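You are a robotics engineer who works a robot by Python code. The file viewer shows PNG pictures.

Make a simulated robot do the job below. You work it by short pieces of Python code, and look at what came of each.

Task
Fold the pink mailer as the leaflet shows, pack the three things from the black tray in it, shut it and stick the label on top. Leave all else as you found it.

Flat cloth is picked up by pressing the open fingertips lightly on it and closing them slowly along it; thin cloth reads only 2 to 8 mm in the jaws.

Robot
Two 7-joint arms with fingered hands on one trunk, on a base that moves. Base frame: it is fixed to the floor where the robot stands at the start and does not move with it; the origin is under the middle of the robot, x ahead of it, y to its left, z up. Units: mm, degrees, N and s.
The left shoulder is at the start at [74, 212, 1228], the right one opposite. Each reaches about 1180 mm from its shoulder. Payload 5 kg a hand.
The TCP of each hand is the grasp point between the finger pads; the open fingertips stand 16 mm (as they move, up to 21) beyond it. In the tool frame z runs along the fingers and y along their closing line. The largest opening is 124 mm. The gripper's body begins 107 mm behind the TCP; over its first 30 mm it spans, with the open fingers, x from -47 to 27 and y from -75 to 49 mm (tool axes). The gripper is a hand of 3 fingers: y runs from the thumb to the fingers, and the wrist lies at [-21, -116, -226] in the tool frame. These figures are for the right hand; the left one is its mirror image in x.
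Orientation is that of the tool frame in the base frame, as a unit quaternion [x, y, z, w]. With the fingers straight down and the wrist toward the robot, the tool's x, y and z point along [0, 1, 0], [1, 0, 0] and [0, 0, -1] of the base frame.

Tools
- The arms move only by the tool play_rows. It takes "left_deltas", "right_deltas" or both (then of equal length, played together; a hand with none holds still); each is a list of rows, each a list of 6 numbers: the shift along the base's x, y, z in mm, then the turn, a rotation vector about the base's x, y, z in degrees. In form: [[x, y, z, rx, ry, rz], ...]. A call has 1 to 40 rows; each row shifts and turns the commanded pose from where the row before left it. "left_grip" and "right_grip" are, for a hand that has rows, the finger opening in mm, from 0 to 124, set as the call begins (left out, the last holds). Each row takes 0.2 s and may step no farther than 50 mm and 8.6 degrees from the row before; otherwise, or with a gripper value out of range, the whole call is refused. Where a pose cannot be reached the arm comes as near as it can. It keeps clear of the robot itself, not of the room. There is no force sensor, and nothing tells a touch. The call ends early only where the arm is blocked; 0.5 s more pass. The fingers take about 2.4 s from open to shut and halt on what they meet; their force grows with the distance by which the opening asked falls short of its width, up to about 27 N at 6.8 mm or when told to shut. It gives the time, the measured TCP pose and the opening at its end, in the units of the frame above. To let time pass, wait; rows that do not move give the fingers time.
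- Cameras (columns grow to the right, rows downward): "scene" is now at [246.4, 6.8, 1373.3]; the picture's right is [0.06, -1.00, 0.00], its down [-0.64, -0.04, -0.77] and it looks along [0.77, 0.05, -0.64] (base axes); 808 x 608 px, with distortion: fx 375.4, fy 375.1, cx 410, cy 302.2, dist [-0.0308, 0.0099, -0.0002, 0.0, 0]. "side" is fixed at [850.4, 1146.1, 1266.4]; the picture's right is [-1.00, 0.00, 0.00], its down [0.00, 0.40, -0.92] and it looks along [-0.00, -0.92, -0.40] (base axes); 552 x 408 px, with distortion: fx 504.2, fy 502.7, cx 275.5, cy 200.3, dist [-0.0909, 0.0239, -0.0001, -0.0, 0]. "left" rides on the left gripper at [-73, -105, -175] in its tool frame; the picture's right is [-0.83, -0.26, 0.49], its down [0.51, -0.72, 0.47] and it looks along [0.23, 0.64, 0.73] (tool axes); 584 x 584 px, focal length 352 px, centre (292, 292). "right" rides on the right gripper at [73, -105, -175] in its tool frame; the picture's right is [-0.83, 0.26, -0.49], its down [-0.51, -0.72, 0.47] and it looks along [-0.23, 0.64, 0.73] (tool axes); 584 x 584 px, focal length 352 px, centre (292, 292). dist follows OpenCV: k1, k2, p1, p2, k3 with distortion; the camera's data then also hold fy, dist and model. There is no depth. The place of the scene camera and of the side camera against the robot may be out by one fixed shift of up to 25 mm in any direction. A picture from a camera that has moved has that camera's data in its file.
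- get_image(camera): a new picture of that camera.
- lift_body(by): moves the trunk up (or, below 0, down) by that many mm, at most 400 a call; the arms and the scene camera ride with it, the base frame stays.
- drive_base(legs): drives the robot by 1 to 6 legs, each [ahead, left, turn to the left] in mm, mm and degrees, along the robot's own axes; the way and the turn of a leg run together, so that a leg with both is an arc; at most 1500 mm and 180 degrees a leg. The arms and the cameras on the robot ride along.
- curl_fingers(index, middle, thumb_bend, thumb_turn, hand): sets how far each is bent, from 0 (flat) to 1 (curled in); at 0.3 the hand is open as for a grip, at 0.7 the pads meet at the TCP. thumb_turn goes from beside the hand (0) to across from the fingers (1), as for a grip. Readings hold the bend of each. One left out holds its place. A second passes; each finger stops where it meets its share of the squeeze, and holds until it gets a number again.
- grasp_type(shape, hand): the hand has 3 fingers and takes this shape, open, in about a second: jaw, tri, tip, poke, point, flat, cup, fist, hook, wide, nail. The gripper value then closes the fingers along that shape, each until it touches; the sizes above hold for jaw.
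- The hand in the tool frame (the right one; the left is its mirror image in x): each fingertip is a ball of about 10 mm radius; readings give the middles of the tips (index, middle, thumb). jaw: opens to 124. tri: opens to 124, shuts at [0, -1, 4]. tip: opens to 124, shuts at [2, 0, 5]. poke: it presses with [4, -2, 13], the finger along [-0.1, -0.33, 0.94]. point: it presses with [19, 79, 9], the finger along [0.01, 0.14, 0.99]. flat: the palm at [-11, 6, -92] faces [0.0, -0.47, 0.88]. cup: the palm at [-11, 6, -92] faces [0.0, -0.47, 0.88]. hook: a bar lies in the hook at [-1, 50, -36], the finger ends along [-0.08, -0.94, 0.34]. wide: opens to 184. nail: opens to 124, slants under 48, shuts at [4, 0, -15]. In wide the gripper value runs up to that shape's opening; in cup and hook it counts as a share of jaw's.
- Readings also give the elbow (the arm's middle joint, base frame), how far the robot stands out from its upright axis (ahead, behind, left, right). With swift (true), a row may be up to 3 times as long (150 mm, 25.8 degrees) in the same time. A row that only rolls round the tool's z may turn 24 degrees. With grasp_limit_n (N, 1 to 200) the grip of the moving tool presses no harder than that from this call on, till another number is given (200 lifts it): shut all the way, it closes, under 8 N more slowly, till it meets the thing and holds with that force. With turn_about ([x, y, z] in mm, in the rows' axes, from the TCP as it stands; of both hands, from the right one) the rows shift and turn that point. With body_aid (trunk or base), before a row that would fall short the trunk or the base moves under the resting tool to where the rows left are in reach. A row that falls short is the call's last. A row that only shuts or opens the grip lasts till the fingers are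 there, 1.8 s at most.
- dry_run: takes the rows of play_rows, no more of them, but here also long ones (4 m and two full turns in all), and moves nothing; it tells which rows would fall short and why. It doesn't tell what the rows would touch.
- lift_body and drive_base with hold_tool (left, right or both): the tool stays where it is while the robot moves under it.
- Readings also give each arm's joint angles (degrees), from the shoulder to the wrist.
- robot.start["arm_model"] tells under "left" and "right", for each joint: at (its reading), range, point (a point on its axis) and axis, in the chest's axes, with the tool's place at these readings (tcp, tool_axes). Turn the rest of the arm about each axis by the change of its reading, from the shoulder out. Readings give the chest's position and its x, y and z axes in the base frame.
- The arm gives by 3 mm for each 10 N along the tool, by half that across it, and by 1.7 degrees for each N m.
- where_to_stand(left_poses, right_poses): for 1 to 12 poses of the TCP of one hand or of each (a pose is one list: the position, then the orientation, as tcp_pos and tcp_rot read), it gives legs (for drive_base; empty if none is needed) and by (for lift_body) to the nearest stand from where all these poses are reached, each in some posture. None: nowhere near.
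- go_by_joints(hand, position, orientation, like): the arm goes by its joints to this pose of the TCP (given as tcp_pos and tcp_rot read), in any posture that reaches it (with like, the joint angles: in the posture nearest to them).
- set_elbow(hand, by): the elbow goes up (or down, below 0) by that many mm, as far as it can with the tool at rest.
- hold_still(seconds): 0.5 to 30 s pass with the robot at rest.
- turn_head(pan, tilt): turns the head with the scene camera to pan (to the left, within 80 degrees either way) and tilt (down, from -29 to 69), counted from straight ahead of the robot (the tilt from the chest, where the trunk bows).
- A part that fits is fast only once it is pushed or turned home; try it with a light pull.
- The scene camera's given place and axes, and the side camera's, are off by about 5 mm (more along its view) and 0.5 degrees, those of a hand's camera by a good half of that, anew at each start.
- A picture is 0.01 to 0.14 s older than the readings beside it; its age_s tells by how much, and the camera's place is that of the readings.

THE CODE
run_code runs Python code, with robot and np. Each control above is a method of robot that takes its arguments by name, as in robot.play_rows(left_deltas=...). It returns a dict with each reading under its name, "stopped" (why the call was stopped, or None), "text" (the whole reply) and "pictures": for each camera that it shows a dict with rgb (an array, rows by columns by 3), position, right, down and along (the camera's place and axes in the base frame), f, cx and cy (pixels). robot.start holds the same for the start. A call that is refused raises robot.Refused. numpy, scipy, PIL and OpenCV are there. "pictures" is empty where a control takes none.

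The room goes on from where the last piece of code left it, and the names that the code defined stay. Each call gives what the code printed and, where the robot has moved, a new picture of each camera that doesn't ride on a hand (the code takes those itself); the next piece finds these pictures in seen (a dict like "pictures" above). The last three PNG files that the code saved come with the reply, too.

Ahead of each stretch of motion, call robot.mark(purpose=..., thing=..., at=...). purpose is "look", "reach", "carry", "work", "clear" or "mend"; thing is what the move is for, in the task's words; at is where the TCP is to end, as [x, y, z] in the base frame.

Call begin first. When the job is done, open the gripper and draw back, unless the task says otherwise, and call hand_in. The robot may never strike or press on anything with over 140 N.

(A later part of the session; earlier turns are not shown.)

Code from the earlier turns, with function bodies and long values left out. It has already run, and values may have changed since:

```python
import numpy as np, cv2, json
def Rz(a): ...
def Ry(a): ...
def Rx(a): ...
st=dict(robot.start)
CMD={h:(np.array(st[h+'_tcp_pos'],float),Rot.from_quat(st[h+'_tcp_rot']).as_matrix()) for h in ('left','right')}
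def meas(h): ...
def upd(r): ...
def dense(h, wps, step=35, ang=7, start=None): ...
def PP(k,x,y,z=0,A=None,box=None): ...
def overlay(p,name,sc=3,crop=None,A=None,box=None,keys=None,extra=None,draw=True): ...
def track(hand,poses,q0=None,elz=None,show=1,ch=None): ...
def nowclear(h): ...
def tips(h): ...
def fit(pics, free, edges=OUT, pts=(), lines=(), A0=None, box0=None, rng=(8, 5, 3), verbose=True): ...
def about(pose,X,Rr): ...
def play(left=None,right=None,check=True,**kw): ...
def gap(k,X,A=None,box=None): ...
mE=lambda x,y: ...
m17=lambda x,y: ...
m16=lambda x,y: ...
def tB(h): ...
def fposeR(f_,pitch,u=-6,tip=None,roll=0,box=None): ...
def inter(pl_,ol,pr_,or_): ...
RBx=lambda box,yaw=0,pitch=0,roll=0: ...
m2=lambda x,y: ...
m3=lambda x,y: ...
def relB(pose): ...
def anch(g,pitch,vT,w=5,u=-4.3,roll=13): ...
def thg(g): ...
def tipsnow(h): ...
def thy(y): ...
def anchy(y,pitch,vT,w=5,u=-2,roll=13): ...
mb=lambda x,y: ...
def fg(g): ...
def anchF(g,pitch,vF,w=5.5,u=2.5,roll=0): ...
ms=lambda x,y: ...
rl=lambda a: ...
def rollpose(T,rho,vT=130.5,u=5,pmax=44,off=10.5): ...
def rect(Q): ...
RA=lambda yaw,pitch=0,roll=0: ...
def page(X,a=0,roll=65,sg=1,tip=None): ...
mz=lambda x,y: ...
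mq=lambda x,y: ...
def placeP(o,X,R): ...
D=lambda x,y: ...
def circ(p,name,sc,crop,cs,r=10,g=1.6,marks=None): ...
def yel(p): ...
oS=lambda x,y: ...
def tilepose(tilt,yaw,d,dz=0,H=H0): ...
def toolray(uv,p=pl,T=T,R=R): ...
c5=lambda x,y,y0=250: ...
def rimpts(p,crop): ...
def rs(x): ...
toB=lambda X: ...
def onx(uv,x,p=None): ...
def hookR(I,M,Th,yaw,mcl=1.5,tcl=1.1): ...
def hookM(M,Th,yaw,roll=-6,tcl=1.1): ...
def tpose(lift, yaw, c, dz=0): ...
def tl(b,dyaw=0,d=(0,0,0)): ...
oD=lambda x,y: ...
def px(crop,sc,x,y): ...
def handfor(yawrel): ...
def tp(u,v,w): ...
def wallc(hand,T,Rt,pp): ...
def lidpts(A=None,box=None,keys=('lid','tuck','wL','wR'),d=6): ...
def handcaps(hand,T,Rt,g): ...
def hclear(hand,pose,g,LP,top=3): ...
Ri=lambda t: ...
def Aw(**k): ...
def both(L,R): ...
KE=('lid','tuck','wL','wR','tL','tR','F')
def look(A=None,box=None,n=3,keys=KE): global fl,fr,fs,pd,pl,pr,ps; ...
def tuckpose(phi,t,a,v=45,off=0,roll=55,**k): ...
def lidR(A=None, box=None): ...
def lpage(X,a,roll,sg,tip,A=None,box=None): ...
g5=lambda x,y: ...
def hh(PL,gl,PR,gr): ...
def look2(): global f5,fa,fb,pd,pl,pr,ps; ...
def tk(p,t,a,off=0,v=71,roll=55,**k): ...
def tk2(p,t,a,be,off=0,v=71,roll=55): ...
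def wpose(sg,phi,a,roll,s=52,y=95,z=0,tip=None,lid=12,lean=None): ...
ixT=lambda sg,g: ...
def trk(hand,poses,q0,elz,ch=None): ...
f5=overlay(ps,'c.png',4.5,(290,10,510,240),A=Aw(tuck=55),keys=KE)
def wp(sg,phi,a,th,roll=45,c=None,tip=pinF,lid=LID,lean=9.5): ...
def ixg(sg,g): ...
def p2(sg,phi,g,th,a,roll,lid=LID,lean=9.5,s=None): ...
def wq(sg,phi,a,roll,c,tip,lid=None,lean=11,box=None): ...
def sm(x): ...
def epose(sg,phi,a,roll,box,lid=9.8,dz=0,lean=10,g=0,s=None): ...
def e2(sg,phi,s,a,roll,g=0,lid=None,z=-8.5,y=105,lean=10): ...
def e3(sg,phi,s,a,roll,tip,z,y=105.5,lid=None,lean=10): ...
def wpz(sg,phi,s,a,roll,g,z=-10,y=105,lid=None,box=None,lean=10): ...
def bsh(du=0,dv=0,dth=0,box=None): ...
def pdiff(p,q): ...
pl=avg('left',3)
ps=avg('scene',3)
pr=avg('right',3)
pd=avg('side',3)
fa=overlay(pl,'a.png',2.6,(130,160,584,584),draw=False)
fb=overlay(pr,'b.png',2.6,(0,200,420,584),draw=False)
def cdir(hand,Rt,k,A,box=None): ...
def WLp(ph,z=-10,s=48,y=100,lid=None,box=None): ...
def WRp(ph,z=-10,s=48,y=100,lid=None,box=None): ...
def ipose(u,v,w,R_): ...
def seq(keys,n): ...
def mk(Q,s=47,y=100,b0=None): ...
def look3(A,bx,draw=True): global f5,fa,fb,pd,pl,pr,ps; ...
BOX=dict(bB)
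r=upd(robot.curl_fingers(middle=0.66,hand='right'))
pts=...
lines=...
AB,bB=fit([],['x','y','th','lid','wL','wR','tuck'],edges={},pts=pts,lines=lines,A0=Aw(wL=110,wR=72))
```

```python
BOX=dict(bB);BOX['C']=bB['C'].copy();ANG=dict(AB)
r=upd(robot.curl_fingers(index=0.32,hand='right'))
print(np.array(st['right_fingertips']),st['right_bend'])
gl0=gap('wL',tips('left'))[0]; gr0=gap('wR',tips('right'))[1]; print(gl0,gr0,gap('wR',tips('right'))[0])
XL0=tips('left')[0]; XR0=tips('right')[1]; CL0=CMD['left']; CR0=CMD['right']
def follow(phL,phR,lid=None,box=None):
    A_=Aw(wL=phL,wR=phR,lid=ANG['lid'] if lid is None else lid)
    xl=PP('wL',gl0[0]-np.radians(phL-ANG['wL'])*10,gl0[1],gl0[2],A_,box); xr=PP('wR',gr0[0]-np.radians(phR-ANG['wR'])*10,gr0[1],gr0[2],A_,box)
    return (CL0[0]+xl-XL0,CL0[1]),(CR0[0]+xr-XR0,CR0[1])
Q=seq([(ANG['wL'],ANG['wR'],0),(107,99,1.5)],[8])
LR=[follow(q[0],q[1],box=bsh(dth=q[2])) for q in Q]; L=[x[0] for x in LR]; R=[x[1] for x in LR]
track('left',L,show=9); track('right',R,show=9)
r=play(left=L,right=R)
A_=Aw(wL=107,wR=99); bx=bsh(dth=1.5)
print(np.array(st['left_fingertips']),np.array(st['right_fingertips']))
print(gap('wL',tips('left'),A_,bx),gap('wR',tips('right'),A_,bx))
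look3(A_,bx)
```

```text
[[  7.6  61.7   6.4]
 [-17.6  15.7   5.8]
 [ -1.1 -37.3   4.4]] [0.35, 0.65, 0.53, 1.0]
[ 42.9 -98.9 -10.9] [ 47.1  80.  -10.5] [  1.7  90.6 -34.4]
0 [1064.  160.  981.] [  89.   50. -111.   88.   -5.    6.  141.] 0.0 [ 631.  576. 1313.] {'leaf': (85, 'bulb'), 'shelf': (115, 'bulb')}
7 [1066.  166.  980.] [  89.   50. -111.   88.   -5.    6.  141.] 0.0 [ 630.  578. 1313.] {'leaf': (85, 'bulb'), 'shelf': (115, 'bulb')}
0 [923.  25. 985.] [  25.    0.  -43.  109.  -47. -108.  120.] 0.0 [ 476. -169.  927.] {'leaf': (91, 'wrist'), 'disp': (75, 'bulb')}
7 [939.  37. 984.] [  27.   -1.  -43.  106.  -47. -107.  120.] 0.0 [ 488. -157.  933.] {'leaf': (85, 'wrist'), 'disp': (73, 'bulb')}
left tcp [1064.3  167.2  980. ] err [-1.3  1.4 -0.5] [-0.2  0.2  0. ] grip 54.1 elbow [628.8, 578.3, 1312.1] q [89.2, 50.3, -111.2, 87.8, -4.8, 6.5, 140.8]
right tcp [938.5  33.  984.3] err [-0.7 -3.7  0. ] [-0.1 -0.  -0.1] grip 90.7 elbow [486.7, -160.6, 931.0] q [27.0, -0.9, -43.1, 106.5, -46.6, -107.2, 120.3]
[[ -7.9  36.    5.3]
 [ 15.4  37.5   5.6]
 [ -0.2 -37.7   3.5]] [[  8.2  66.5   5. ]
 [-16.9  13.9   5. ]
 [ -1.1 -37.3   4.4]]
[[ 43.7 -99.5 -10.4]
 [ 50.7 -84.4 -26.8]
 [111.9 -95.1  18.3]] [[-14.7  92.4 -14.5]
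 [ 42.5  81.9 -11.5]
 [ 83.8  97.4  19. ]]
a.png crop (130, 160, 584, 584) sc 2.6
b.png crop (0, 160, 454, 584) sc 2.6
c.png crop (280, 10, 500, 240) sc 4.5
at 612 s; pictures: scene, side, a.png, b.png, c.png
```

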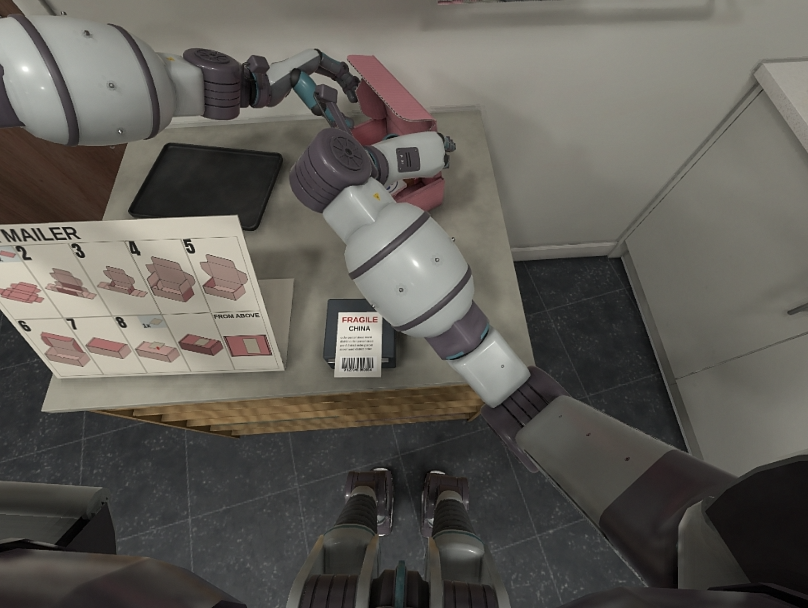

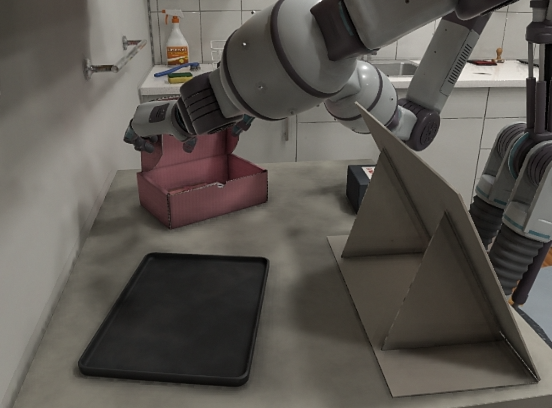

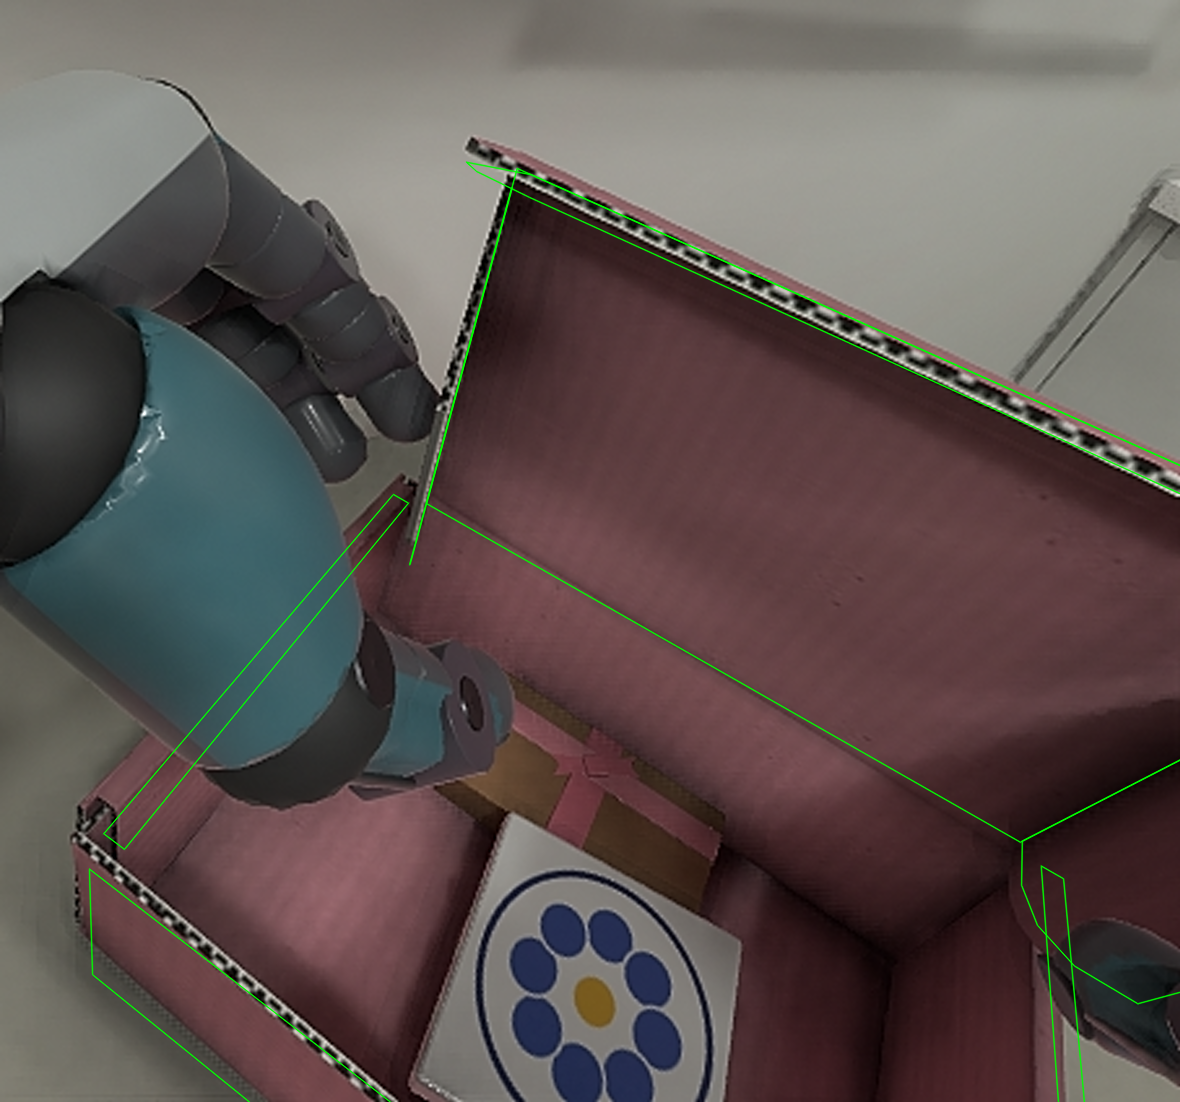

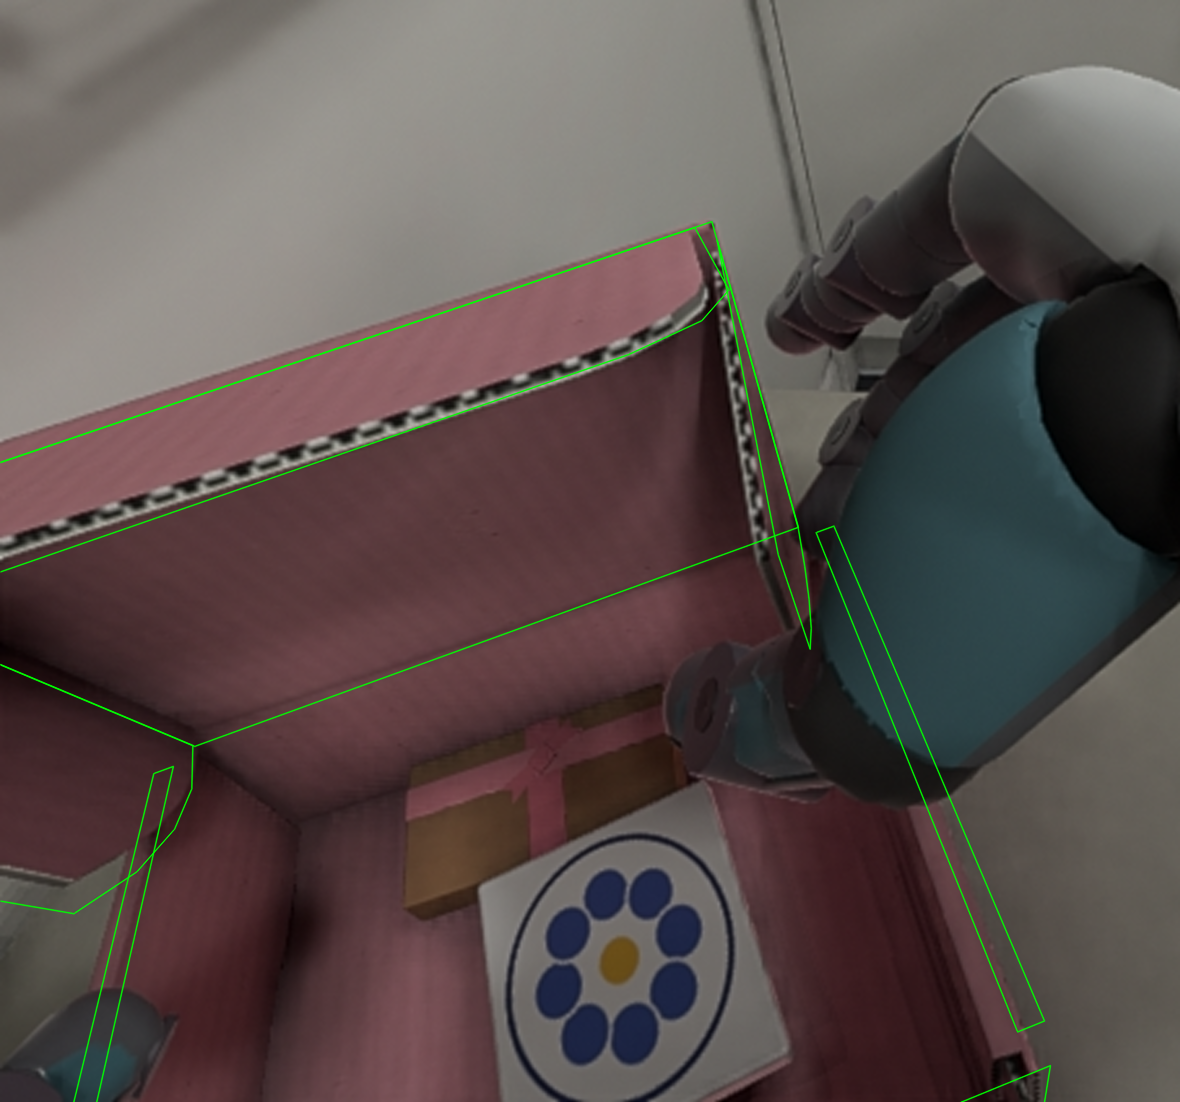

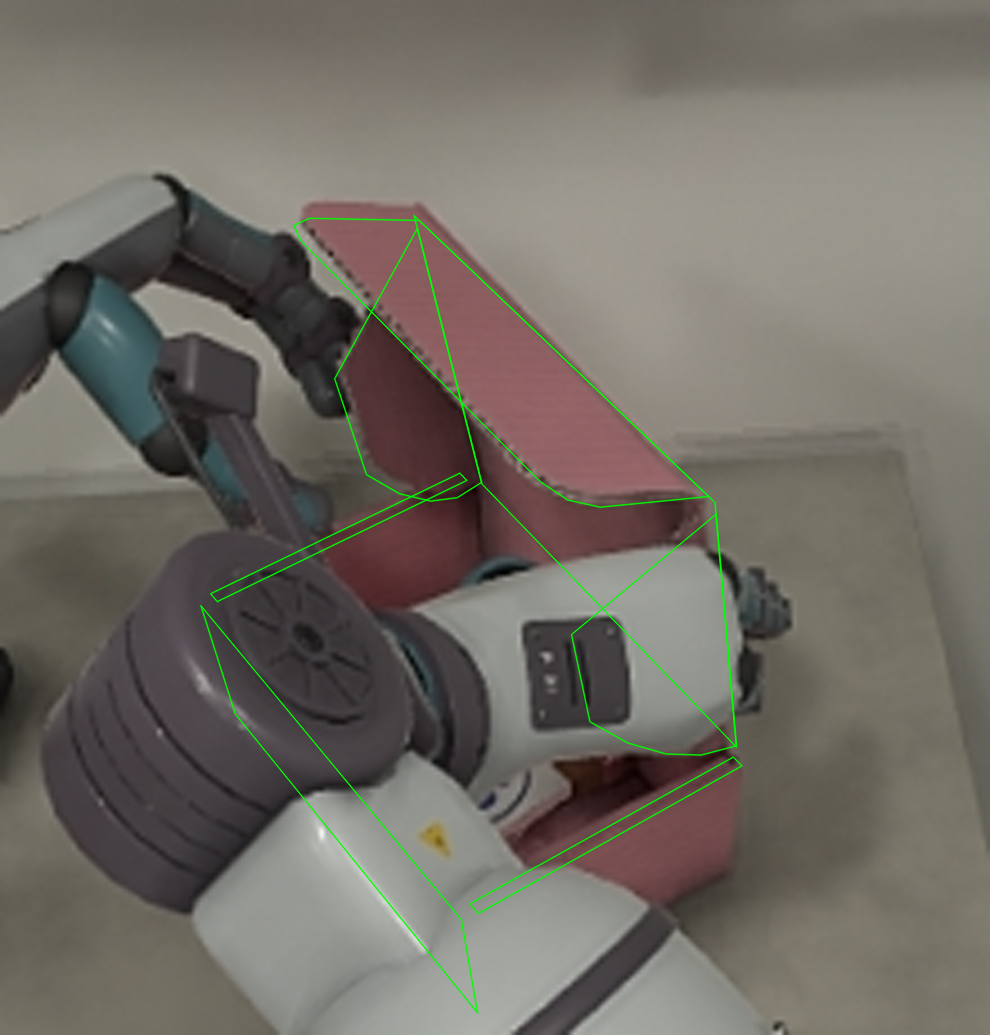

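```python
pts=[(pl,'lid',(0,-107),fa(1018,845)),(pl,'floor',(76,-108),fa(893,962)),(pl,'F',(75,-116),fa(80,838)),(pl,'wL',(67,-119),fa(443,402)),(pl,'wL',(67,-65),fa(412,540)),
 (pr,'lid',(0,107),fb(195,738)),(pr,'lid',(149,-107),fb(710,225)),(pr,'floor',(76,108),fb(300,825)),(pr,'wR',(67,119),fb(764,556)),
 (ps,'lid',(149,107),f5(420,205)),(ps,'lid',(149,-107),f5(712,500))]
lines=[(pl,'tuck',(70,-85),(70,85),fa(800,310)),(pr,'tuck',(70,-85),(70,85),fb(300,452)),(pr,'lid',(0,-107),(0,107),fb(640,575))]
AB,bB=fit([],['x','y','th','lid','wL','wR','tuck'],edges={},pts=pts,lines=lines,A0=Aw(wL=107,wR=100))
print(gap('wL',tips('left'),AB,bB),gap('wR',tips('right'),AB,bB))
BOX=dict(bB);BOX['C']=bB['C'].copy();ANG=dict(AB)
gl0=gap('wL',tips('left'))[0]; gr0=gap('wR',tips('right'))[1]
XL0=tips('left')[0]; XR0=tips('right')[1]; CL0=CMD['left']; CR0=CMD['right']
for DU in (0,15,30):
    Q=seq([(ANG['lid'],0),(46,DU)],[4])
    LR=[follow(ANG['wL'],ANG['wR'],q[0],box=bsh(du=q[1])) for q in Q]; L=[x[0] for x in LR]; R=[x[1] for x in LR]
    oL=trk('left',L,st['left_joint angles'],None); oR=trk('right',R,st['right_joint angles'],None)
    print(DU,oL[-1][0].round(0),oL[-1][3],oR[-1][0].round(0),oR[-1][3],hh(L[-1],55,R[-1],55))
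    LP2=lidpts(Aw(lid=46),bsh(du=DU),keys=('tuck','tL','tR','F'),d=4)
    print(hclear('left',L[-1],55,LP2),hclear('right',R[-1],55,LP2))
    tr=np.array(st['right_fingertips'])@R[-1][1].T+R[-1][0]; print(gap('floor',tr,Aw(lid=46),bsh(du=DU)),gap('lid',tr,Aw(lid=46),bsh(du=DU)))
```

```text
pose [1008.3  106.3  821.6] -53.88 {'lid': 9.4, 'wL': 106.8, 'wR': 98.1, 'tuck': 61.2} rms 0.49 []
[ 0.   2.7 -0.6 -1.7  0.5 -0.3  0.3  2.2 -1.4  0.2 -0.1 -0.6 -2.2 -1.5  3.4  1.3 -0.  -0.   1.6  0.1  0.  -0.4 -1.9  1.3  5.3]
[[ 50.6 -98.7  -9.3]
 [ 57.7 -83.3 -25.3]
 [117.5 -92.4  22.1]] [[-16.8  92.  -15.1]
 [ 40.3  80.1 -13.2]
 [ 82.6  94.6  16.3]]
0 [  87.   51. -115.   86.   31.   10.  103.] {'leaf': (49, 'bulb')} [  27.    0.  -49.  103.  -45. -108.  128.] {'leaf': (47, 'wrist'), 'disp': (44, 'bulb')} (102, 'cam', 'cam')
[(5.6, 'mid3', 'tL'), (8.3, 'th3', 'F'), (20.0, 'th1', 'tuck')] [(-12.8, 'th1', 'tuck'), (-5.4, 'th2', 'tuck'), (17.0, 'mid3', 'tR')]
[[  44.3 -121.5  121.7]
 [  -9.7 -111.6  102.2]
 [ -49.1  -76.5  111.4]] [[  57.8 -121.5   -8.7]
 [  81.8 -111.6   43.5]
 [ 116.1  -76.5   65.1]]
15 [  86.   50. -114.   85.   28.    9.  106.] {'leaf': (53, 'bulb')} [  26.    0.  -47.  103.  -45. -106.  127.] {'leaf': (61, 'wrist'), 'disp': (46, 'bulb')} (102, 'cam', 'cam')
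[(5.6, 'mid3', 'tL'), (8.3, 'th3', 'F'), (20.0, 'th1', 'tuck')] [(-12.8, 'th1', 'tuck'), (-5.4, 'th2', 'tuck'), (17.0, 'mid3', 'tR')]
[[  44.3 -121.5  121.7]
 [  -9.7 -111.6  102.2]
 [ -49.1  -76.5  111.4]] [[  57.8 -121.5   -8.7]
 [  81.8 -111.6   43.5]
 [ 116.1  -76.5   65.1]]
30 [  85.   49. -112.   84.   25.    9.  109.] {'leaf': (58, 'bulb')} [  26.    0.  -45.  103.  -45. -105.  126.] {'leaf': (76, 'wrist'), 'disp': (49, 'bulb')} (102, 'cam', 'cam')
[(5.6, 'mid3', 'tL'), (8.3, 'th3', 'F'), (20.0, 'th1', 'tuck')] [(-12.8, 'th1', 'tuck'), (-5.4, 'th2', 'tuck'), (17.0, 'mid3', 'tR')]
[[  44.3 -121.5  121.7]
 [  -9.7 -111.6  102.2]
 [ -49.1  -76.5  111.4]] [[  57.8 -121.5   -8.7]
 [  81.8 -111.6   43.5]
 [ 116.1  -76.5   65.1]]
at 612 s; pictures: none, as the robot has not moved
```

```python
tipR=np.array(st['right_fingertips'])[1]
Rb=Rz(BOX['th'])
def rotR(pose,dl,dr,da=0):
    X=pose[0]+pose[1]@tipR
    return about(pose,X,Rb@Ry(-dl)@Rx(dr)@Rz(-da)@Rb.T)
for lidf in (36,46):
  for dl in (0,8,16,24):
    for dr in (0,8):
        l_,r_=follow(ANG['wL'],ANG['wR'],lidf,box=bsh(du=25)); r2=rotR(r_,dl,dr)
        LP2=lidpts(Aw(lid=lidf),bsh(du=25),keys=('tuck','F'),d=4)
        o=trk('right',dense('right',[r2]),st['right_joint angles'],None)[-1]
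        print(lidf,dl,dr,[hclear('right',r2,g,LP2,1)[0] for g in (0,55,124)],o[0].round(0),o[3],cdir('right',r2[1],'wR',Aw(lid=lidf)))
```

```text
36 0 0 [(-0.5, 'th1', 'tuck'), (-0.8, 'th1', 'tuck'), (5.9, 'th1', 'tuck')] [  26.   -0.  -44.  104.  -46. -106.  124.] {'leaf': (77, 'wrist'), 'disp': (57, 'bulb')} [0.4 0.6 0.7]
36 0 8 [(5.8, 'th1', 'tuck'), (4.1, 'th1', 'tuck'), (9.1, 'th1', 'tuck')] [  24.    2.  -45.  106.  -46. -101.  131.] {'leaf': (84, 'wrist'), 'disp': (54, 'bulb')} [0.4 0.7 0.6]
36 8 0 [(8.5, 'th1', 'tuck'), (11.0, 'th1', 'tuck'), (18.1, 'th1', 'tuck')] [  26.    1.  -48.  102.  -53. -104.  125.] {'leaf': (59, 'wrist'), 'disp': (38, 'bulb')} [0.4 0.6 0.7]
36 8 8 [(14.4, 'th1', 'tuck'), (15.1, 'th1', 'tuck'), (21.8, 'th1', 'tuck')] [  24.    3.  -48.  104.  -53. -100.  133.] {'leaf': (69, 'wrist'), 'disp': (35, 'bulb')} [0.4 0.7 0.6]
36 16 0 [(18.7, 'th1', 'tuck'), (23.7, 'th1', 'tuck'), (21.9, 'th3', 'F')] [  26.    1.  -51.   99.  -60. -103.  127.] {'leaf': (49, 'wrist'), 'disp': (19, 'bulb')} [0.4 0.6 0.7]
36 16 8 [(23.9, 'th1', 'tuck'), (27.1, 'th1', 'tuck'), (28.6, 'th3', 'F')] [ 24.   3. -51. 101. -60. -98. 134.] {'leaf': (60, 'wrist'), 'disp': (15, 'bulb')} [0.4 0.7 0.6]
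36 24 0 [(27.5, 'ix2', 'tuck'), (29.8, 'ix2', 'tuck'), (13.5, 'th3', 'F')] [  26.    2.  -53.   95.  -67. -102.  128.] {'leaf': (45, 'wrist'), 'disp': (-1, 'bulb')} [0.4 0.6 0.7]
36 24 8 [(32.7, 'ix2', 'tuck'), (34.9, 'ix2', 'tuck'), (19.2, 'th3', 'F')] [ 24.   4. -54.  97. -68. -97. 136.] {'leaf': (56, 'wrist'), 'disp': (-6, 'bulb')} [0.4 0.7 0.6]
46 0 0 [(-8.0, 'th1', 'tuck'), (-12.8, 'th1', 'tuck'), (-8.1, 'th1', 'tuck')] [  26.    0.  -46.  103.  -45. -105.  126.] {'leaf': (71, 'wrist'), 'disp': (48, 'bulb')} [0.4 0.6 0.7]
46 0 8 [(-0.8, 'th1', 'tuck'), (-7.5, 'th1', 'tuck'), (-6.1, 'th1', 'tuck')] [  24.    2.  -46.  105.  -46. -101.  134.] {'leaf': (79, 'wrist'), 'disp': (46, 'bulb')} [0.4 0.7 0.6]
46 8 0 [(-2.9, 'th1', 'tuck'), (-3.7, 'th1', 'tuck'), (2.8, 'th1', 'tuck')] [  26.    1.  -49.  100.  -53. -104.  127.] {'leaf': (55, 'wrist'), 'disp': (30, 'bulb')} [0.4 0.6 0.7]
46 8 8 [(3.7, 'th1', 'tuck'), (1.4, 'th1', 'tuck'), (5.8, 'th1', 'tuck')] [  24.    3.  -50.  102.  -53. -100.  135.] {'leaf': (65, 'wrist'), 'disp': (26, 'bulb')} [0.4 0.7 0.6]
46 16 0 [(5.9, 'th1', 'tuck'), (7.6, 'th1', 'tuck'), (7.3, 'th3', 'F')] [  26.    1.  -52.   97.  -60. -103.  129.] {'leaf': (46, 'wrist'), 'disp': (10, 'bulb')} [0.4 0.6 0.7]
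46 16 8 [(11.8, 'th1', 'tuck'), (11.9, 'th1', 'tuck'), (14.4, 'th3', 'F')] [ 24.   4. -53.  99. -60. -99. 136.] {'leaf': (56, 'wrist'), 'disp': (5, 'bulb')} [0.4 0.7 0.6]
46 24 0 [(15.7, 'th1', 'tuck'), (19.3, 'th2', 'F'), (-0.9, 'th3', 'F')] [  26.    2.  -55.   94.  -66. -102.  130.] {'leaf': (44, 'wrist'), 'disp': (-10, 'bulb')} [0.4 0.6 0.7]
46 24 8 [(21.1, 'th1', 'tuck'), (21.1, 'th2', 'F'), (5.3, 'th3', 'F')] [ 24.   4. -55.  96. -67. -98. 138.] {'leaf': (52, 'wrist'), 'disp': (-16, 'bulb')} [0.4 0.7 0.6]
at 612 s; pictures: none, as the robot has not moved
```

```python
Q=seq([(ANG['lid'],0,0),(38,16,9)],[9])
LR=[follow(ANG['wL'],ANG['wR'],q[0],box=bsh(du=q[1])) for q in Q]; L=[x[0] for x in LR]; R=[rotR(x[1],q[2],q[2]*.3) for x,q in zip(LR,Q)]
track('left',L,show=9); track('right',R,show=9)
robot.mark(purpose='work',thing='lid of the pink mailer',at=[float(x) for x in R[-1][0]])
r=play(left=L,right=R)
A_=Aw(lid=38); bx=bsh(du=16)
print(np.array(st['left_fingertips']),np.array(st['right_fingertips']))
print(gap('wL',tips('left'),A_,bx),gap('wR',tips('right'),A_,bx)); print(nowclear('left'),nowclear('right'))
look3(A_,bx)
```

```text
0 [1064.  168.  977.] [  89.   50. -111.   88.   -5.    6.  140.] 0.0 [ 628.  579. 1310.] {'leaf': (82, 'bulb'), 'shelf': (118, 'bulb')}
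8 [1054.  182.  939.] [  82.   51. -106.   86.   -4.    8.  136.] 0.0 [ 615.  583. 1278.] {'leaf': (52, 'bulb')}
0 [938.  39. 981.] [  27.   -1.  -44.  106.  -47. -107.  121.] 0.0 [ 487. -160.  932.] {'leaf': (79, 'wrist'), 'disp': (69, 'bulb')}
8 [930.  48. 949.] [  25.    1.  -50.  102.  -54. -103.  129.] 0.0 [ 473. -175.  925.] {'leaf': (51, 'wrist'), 'disp': (31, 'bulb')}
left tcp [1053.3  181.5  938. ] err [-0.8 -0.1 -0.6] [-0.2  0.2 -0.1] grip 54.3 elbow [610.8, 584.0, 1270.8] q [81.2, 51.3, -104.6, 85.6, -9.2, 8.2, 140.1]
right tcp [930.5  45.5 947.9] err [ 0.7 -2.9 -1.5] [ 0.1 -0.2 -0.3] grip 90.7 elbow [470.9, -175.4, 926.3] q [25.0, 1.1, -49.1, 101.6, -54.4, -102.9, 128.8]
[[ -8.8  36.9   4.9]
 [ 15.4  37.5   5.6]
 [ -0.2 -37.7   3.5]] [[  8.2  66.5   5. ]
 [-15.4  12.8   4.6]
 [ -1.1 -37.3   4.4]]
[[  48.3  -98.1   -8.4]
 [  62.4  -89.7  -26.2]
 [ 113.  -118.5   23.9]] [[-16.4  70.6 -14.7]
 [ 41.3  80.2 -10.5]
 [ 75.6 106.6  18.6]]
{'leaf': (50, 'bulb')} {'leaf': (54, 'wrist'), 'disp': (30, 'bulb')}
a.png crop (130, 160, 584, 584) sc 2.6
b.png crop (0, 160, 454, 584) sc 2.6
c.png crop (280, 10, 500, 240) sc 4.5
at 614 s; pictures: scene, side, a.png, b.png, c.png
```

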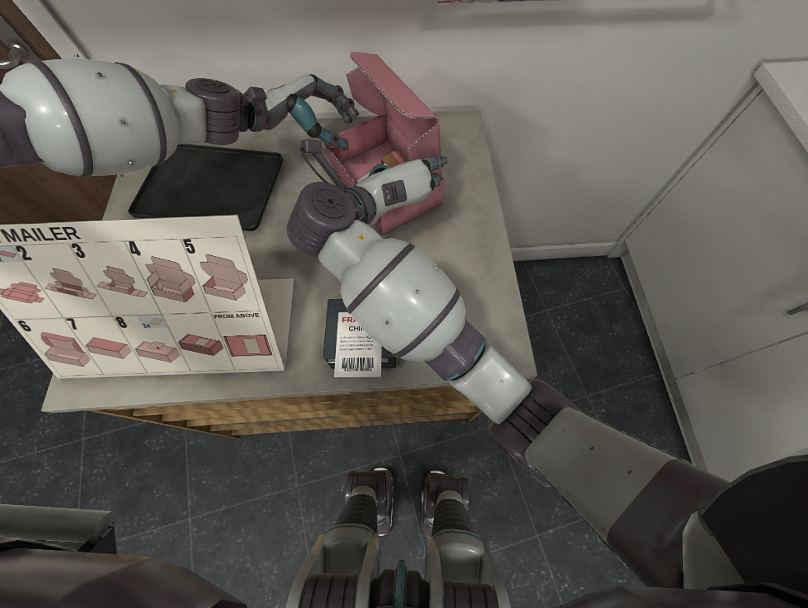

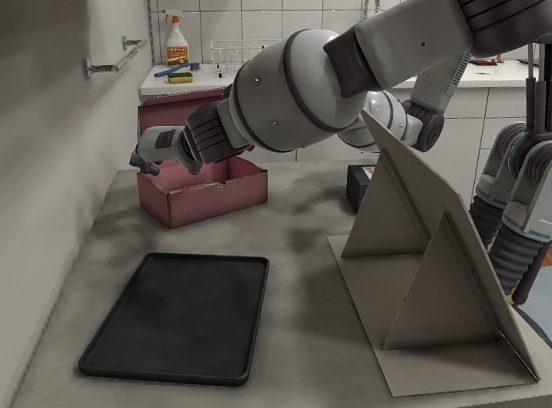

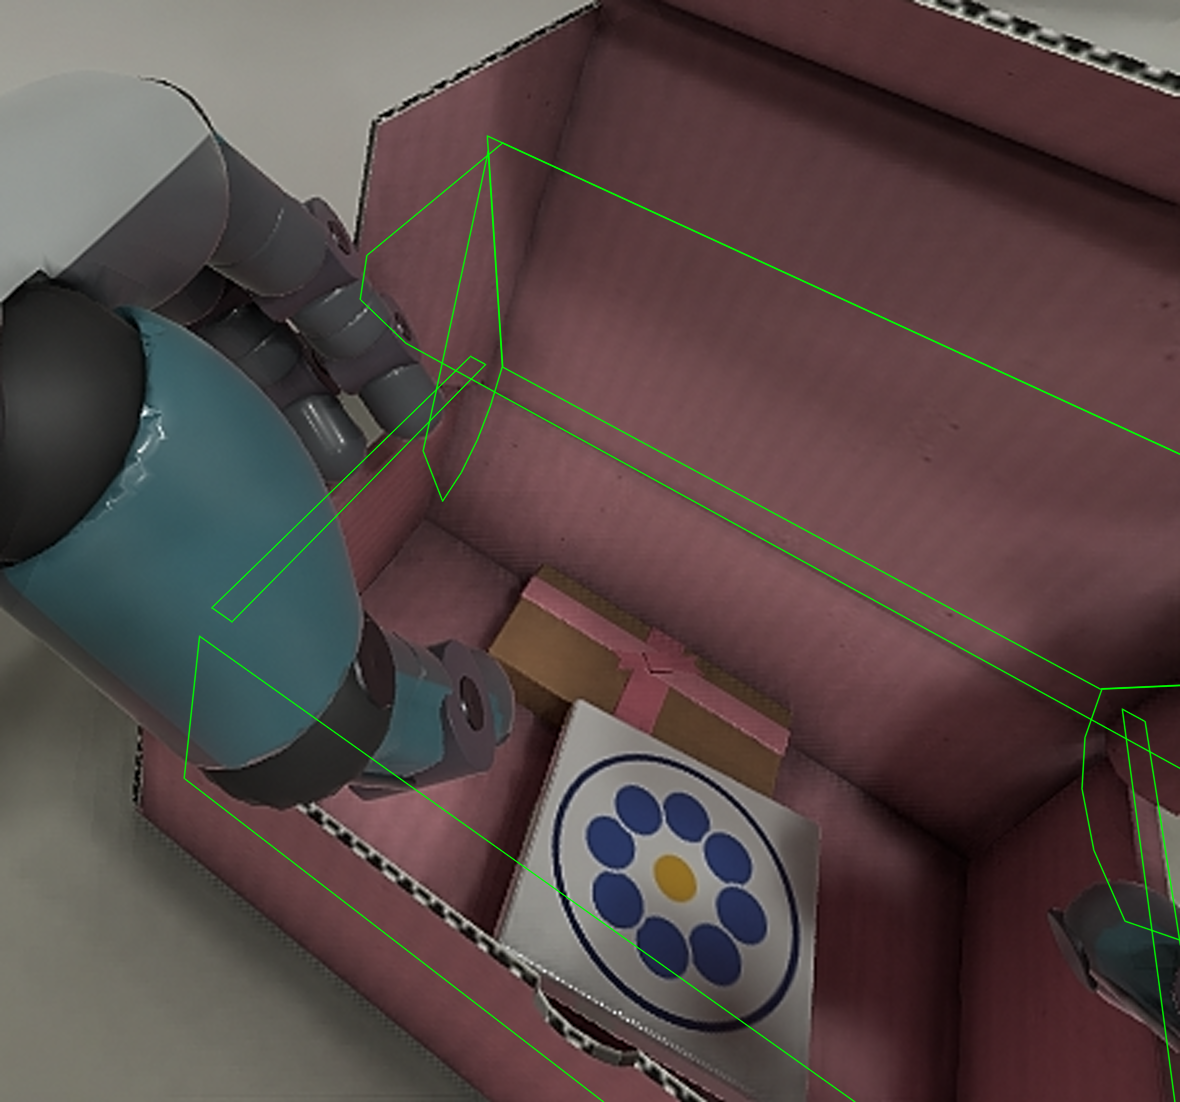

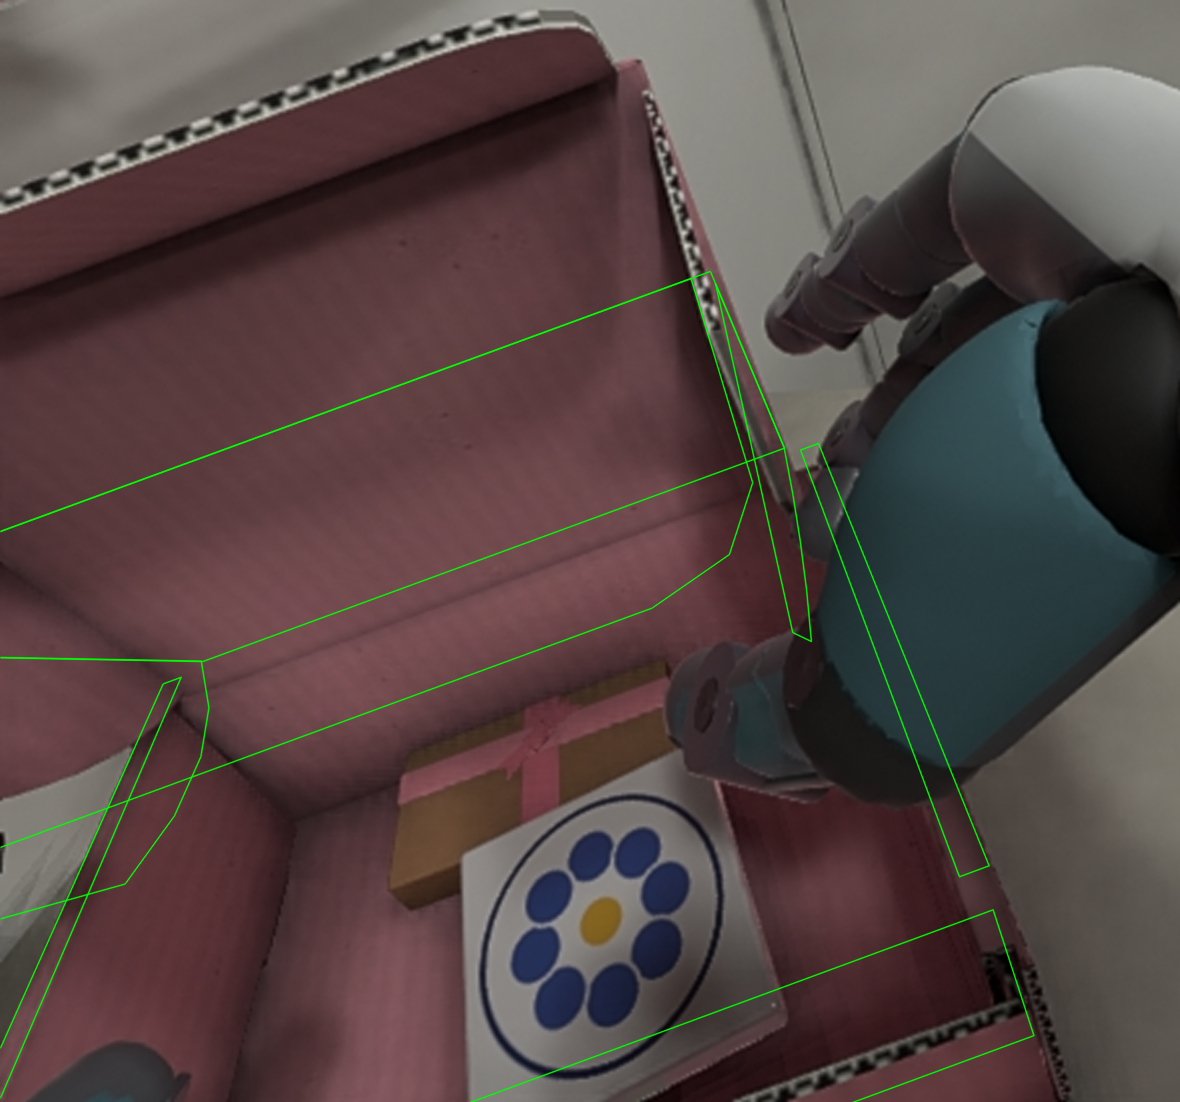

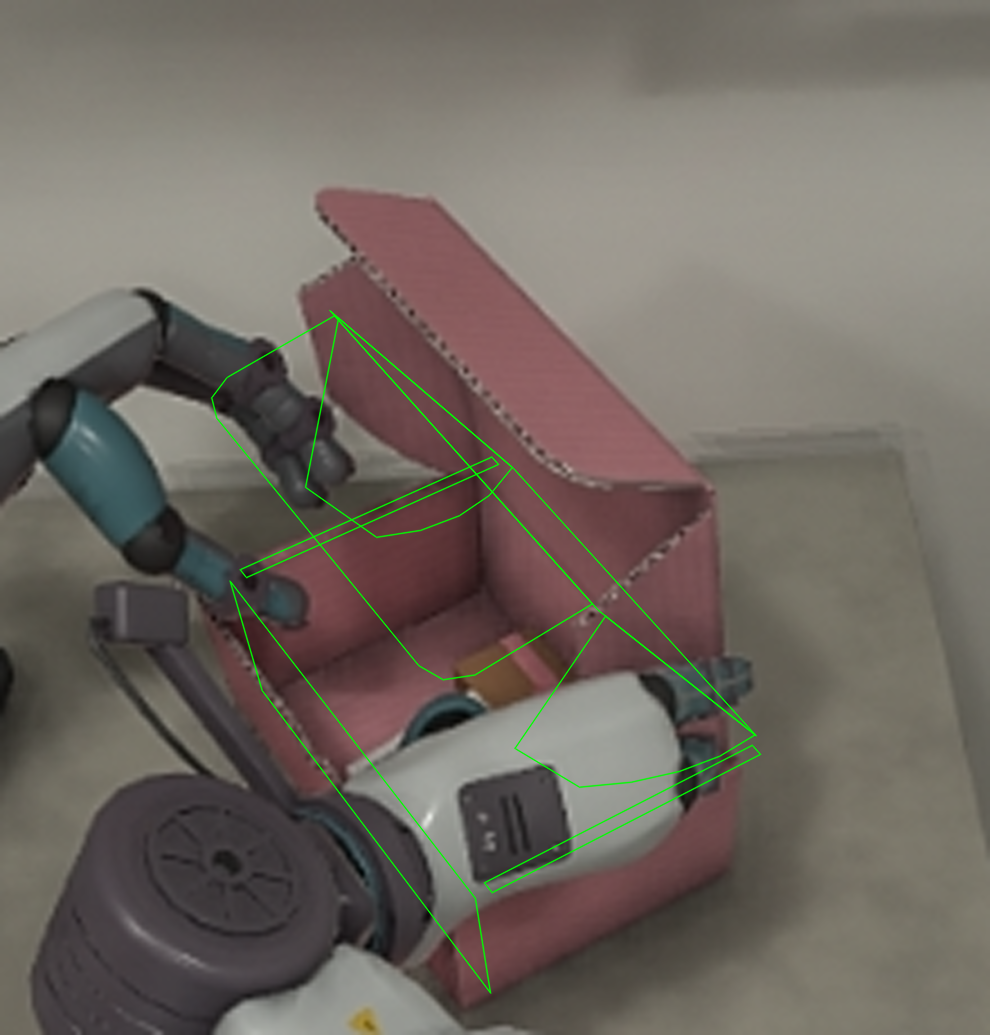

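```python
pts=[(pl,'lid',(0,-107),fa(1103,738)),(pl,'floor',(76,-108),fa(968,858)),(pl,'floor',(76,108),fa(428,520)),(pl,'wL',(67,-119),fa(375,122)),(pl,'floor',(-77,118),fa(140,808)),
 (pr,'lid',(0,107),fb(182,698)),(pr,'lid',(149,-107),fb(635,62)),(pr,'floor',(76,108),fb(295,822)),(pr,'wR',(67,119),fb(714,326)),(pr,'wR',(67,65),fb(785,503)),
 (ps,'lid',(149,107),f5(432,200)),(ps,'lid',(149,-107),f5(712,490)),(ps,'wL',(67,-119),f5(301,292)),(ps,'wR',(67,119),f5(580,625))]
lines=[(pl,'tuck',(70,-85),(70,85),fa(1050,42)),(pr,'tuck',(70,-85),(70,85),fb(300,92)),(pr,'lid',(0,-107),(0,107),fb(640,528))]
AB,bB=fit([],['x','y','th','lid','wL','wR','tuck'],edges={},pts=pts,lines=lines,A0=Aw(wL=65,wR=95,lid=7))
print(gap('wL',tips('left'),AB,bB),gap('wR',tips('right'),AB,bB))
overlay(pl,'a.png',1.7,(0,0,584,584),A=AB,box=bB,keys=KE); overlay(pr,'b.png',1.7,(0,0,584,584),A=AB,box=bB,keys=KE); overlay(pd,'c.png',7,(115,75,285,245),A=AB,box=bB,keys=KE)
```

```text
pose [1009.2  106.7  821.6] -54.23 {'lid': 7.6, 'wL': 66.1, 'wR': 91.7, 'tuck': 60.1} rms 0.6 []
[-0.3 -4.2 -2.7 -2.4  0.3  1.4  0.7 -1.2 -0.8  1.7  1.7 -0.1 -0.7 -0.4  4.3 -0.1  0.3  1.2 -0.   0.4  1.1 -0.3  1.7  0.4  0.1  0.1 -0.3  0.9 -0.8  0.8  2. ]
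[[ 67.2 -58.3  37.4]
 [ 83.3 -41.6  30.4]
 [ 97.5 -49.3 105.5]] [[  6.5  66.3 -17.7]
 [ 60.5  45.9  -7.2]
 [100.8  53.6  24.9]]
a.png crop (0, 0, 584, 584) sc 1.7
b.png crop (0, 0, 584, 584) sc 1.7
c.png crop (115, 75, 285, 245) sc 7
at 614 s; pictures: a.png, b.png, c.png
```

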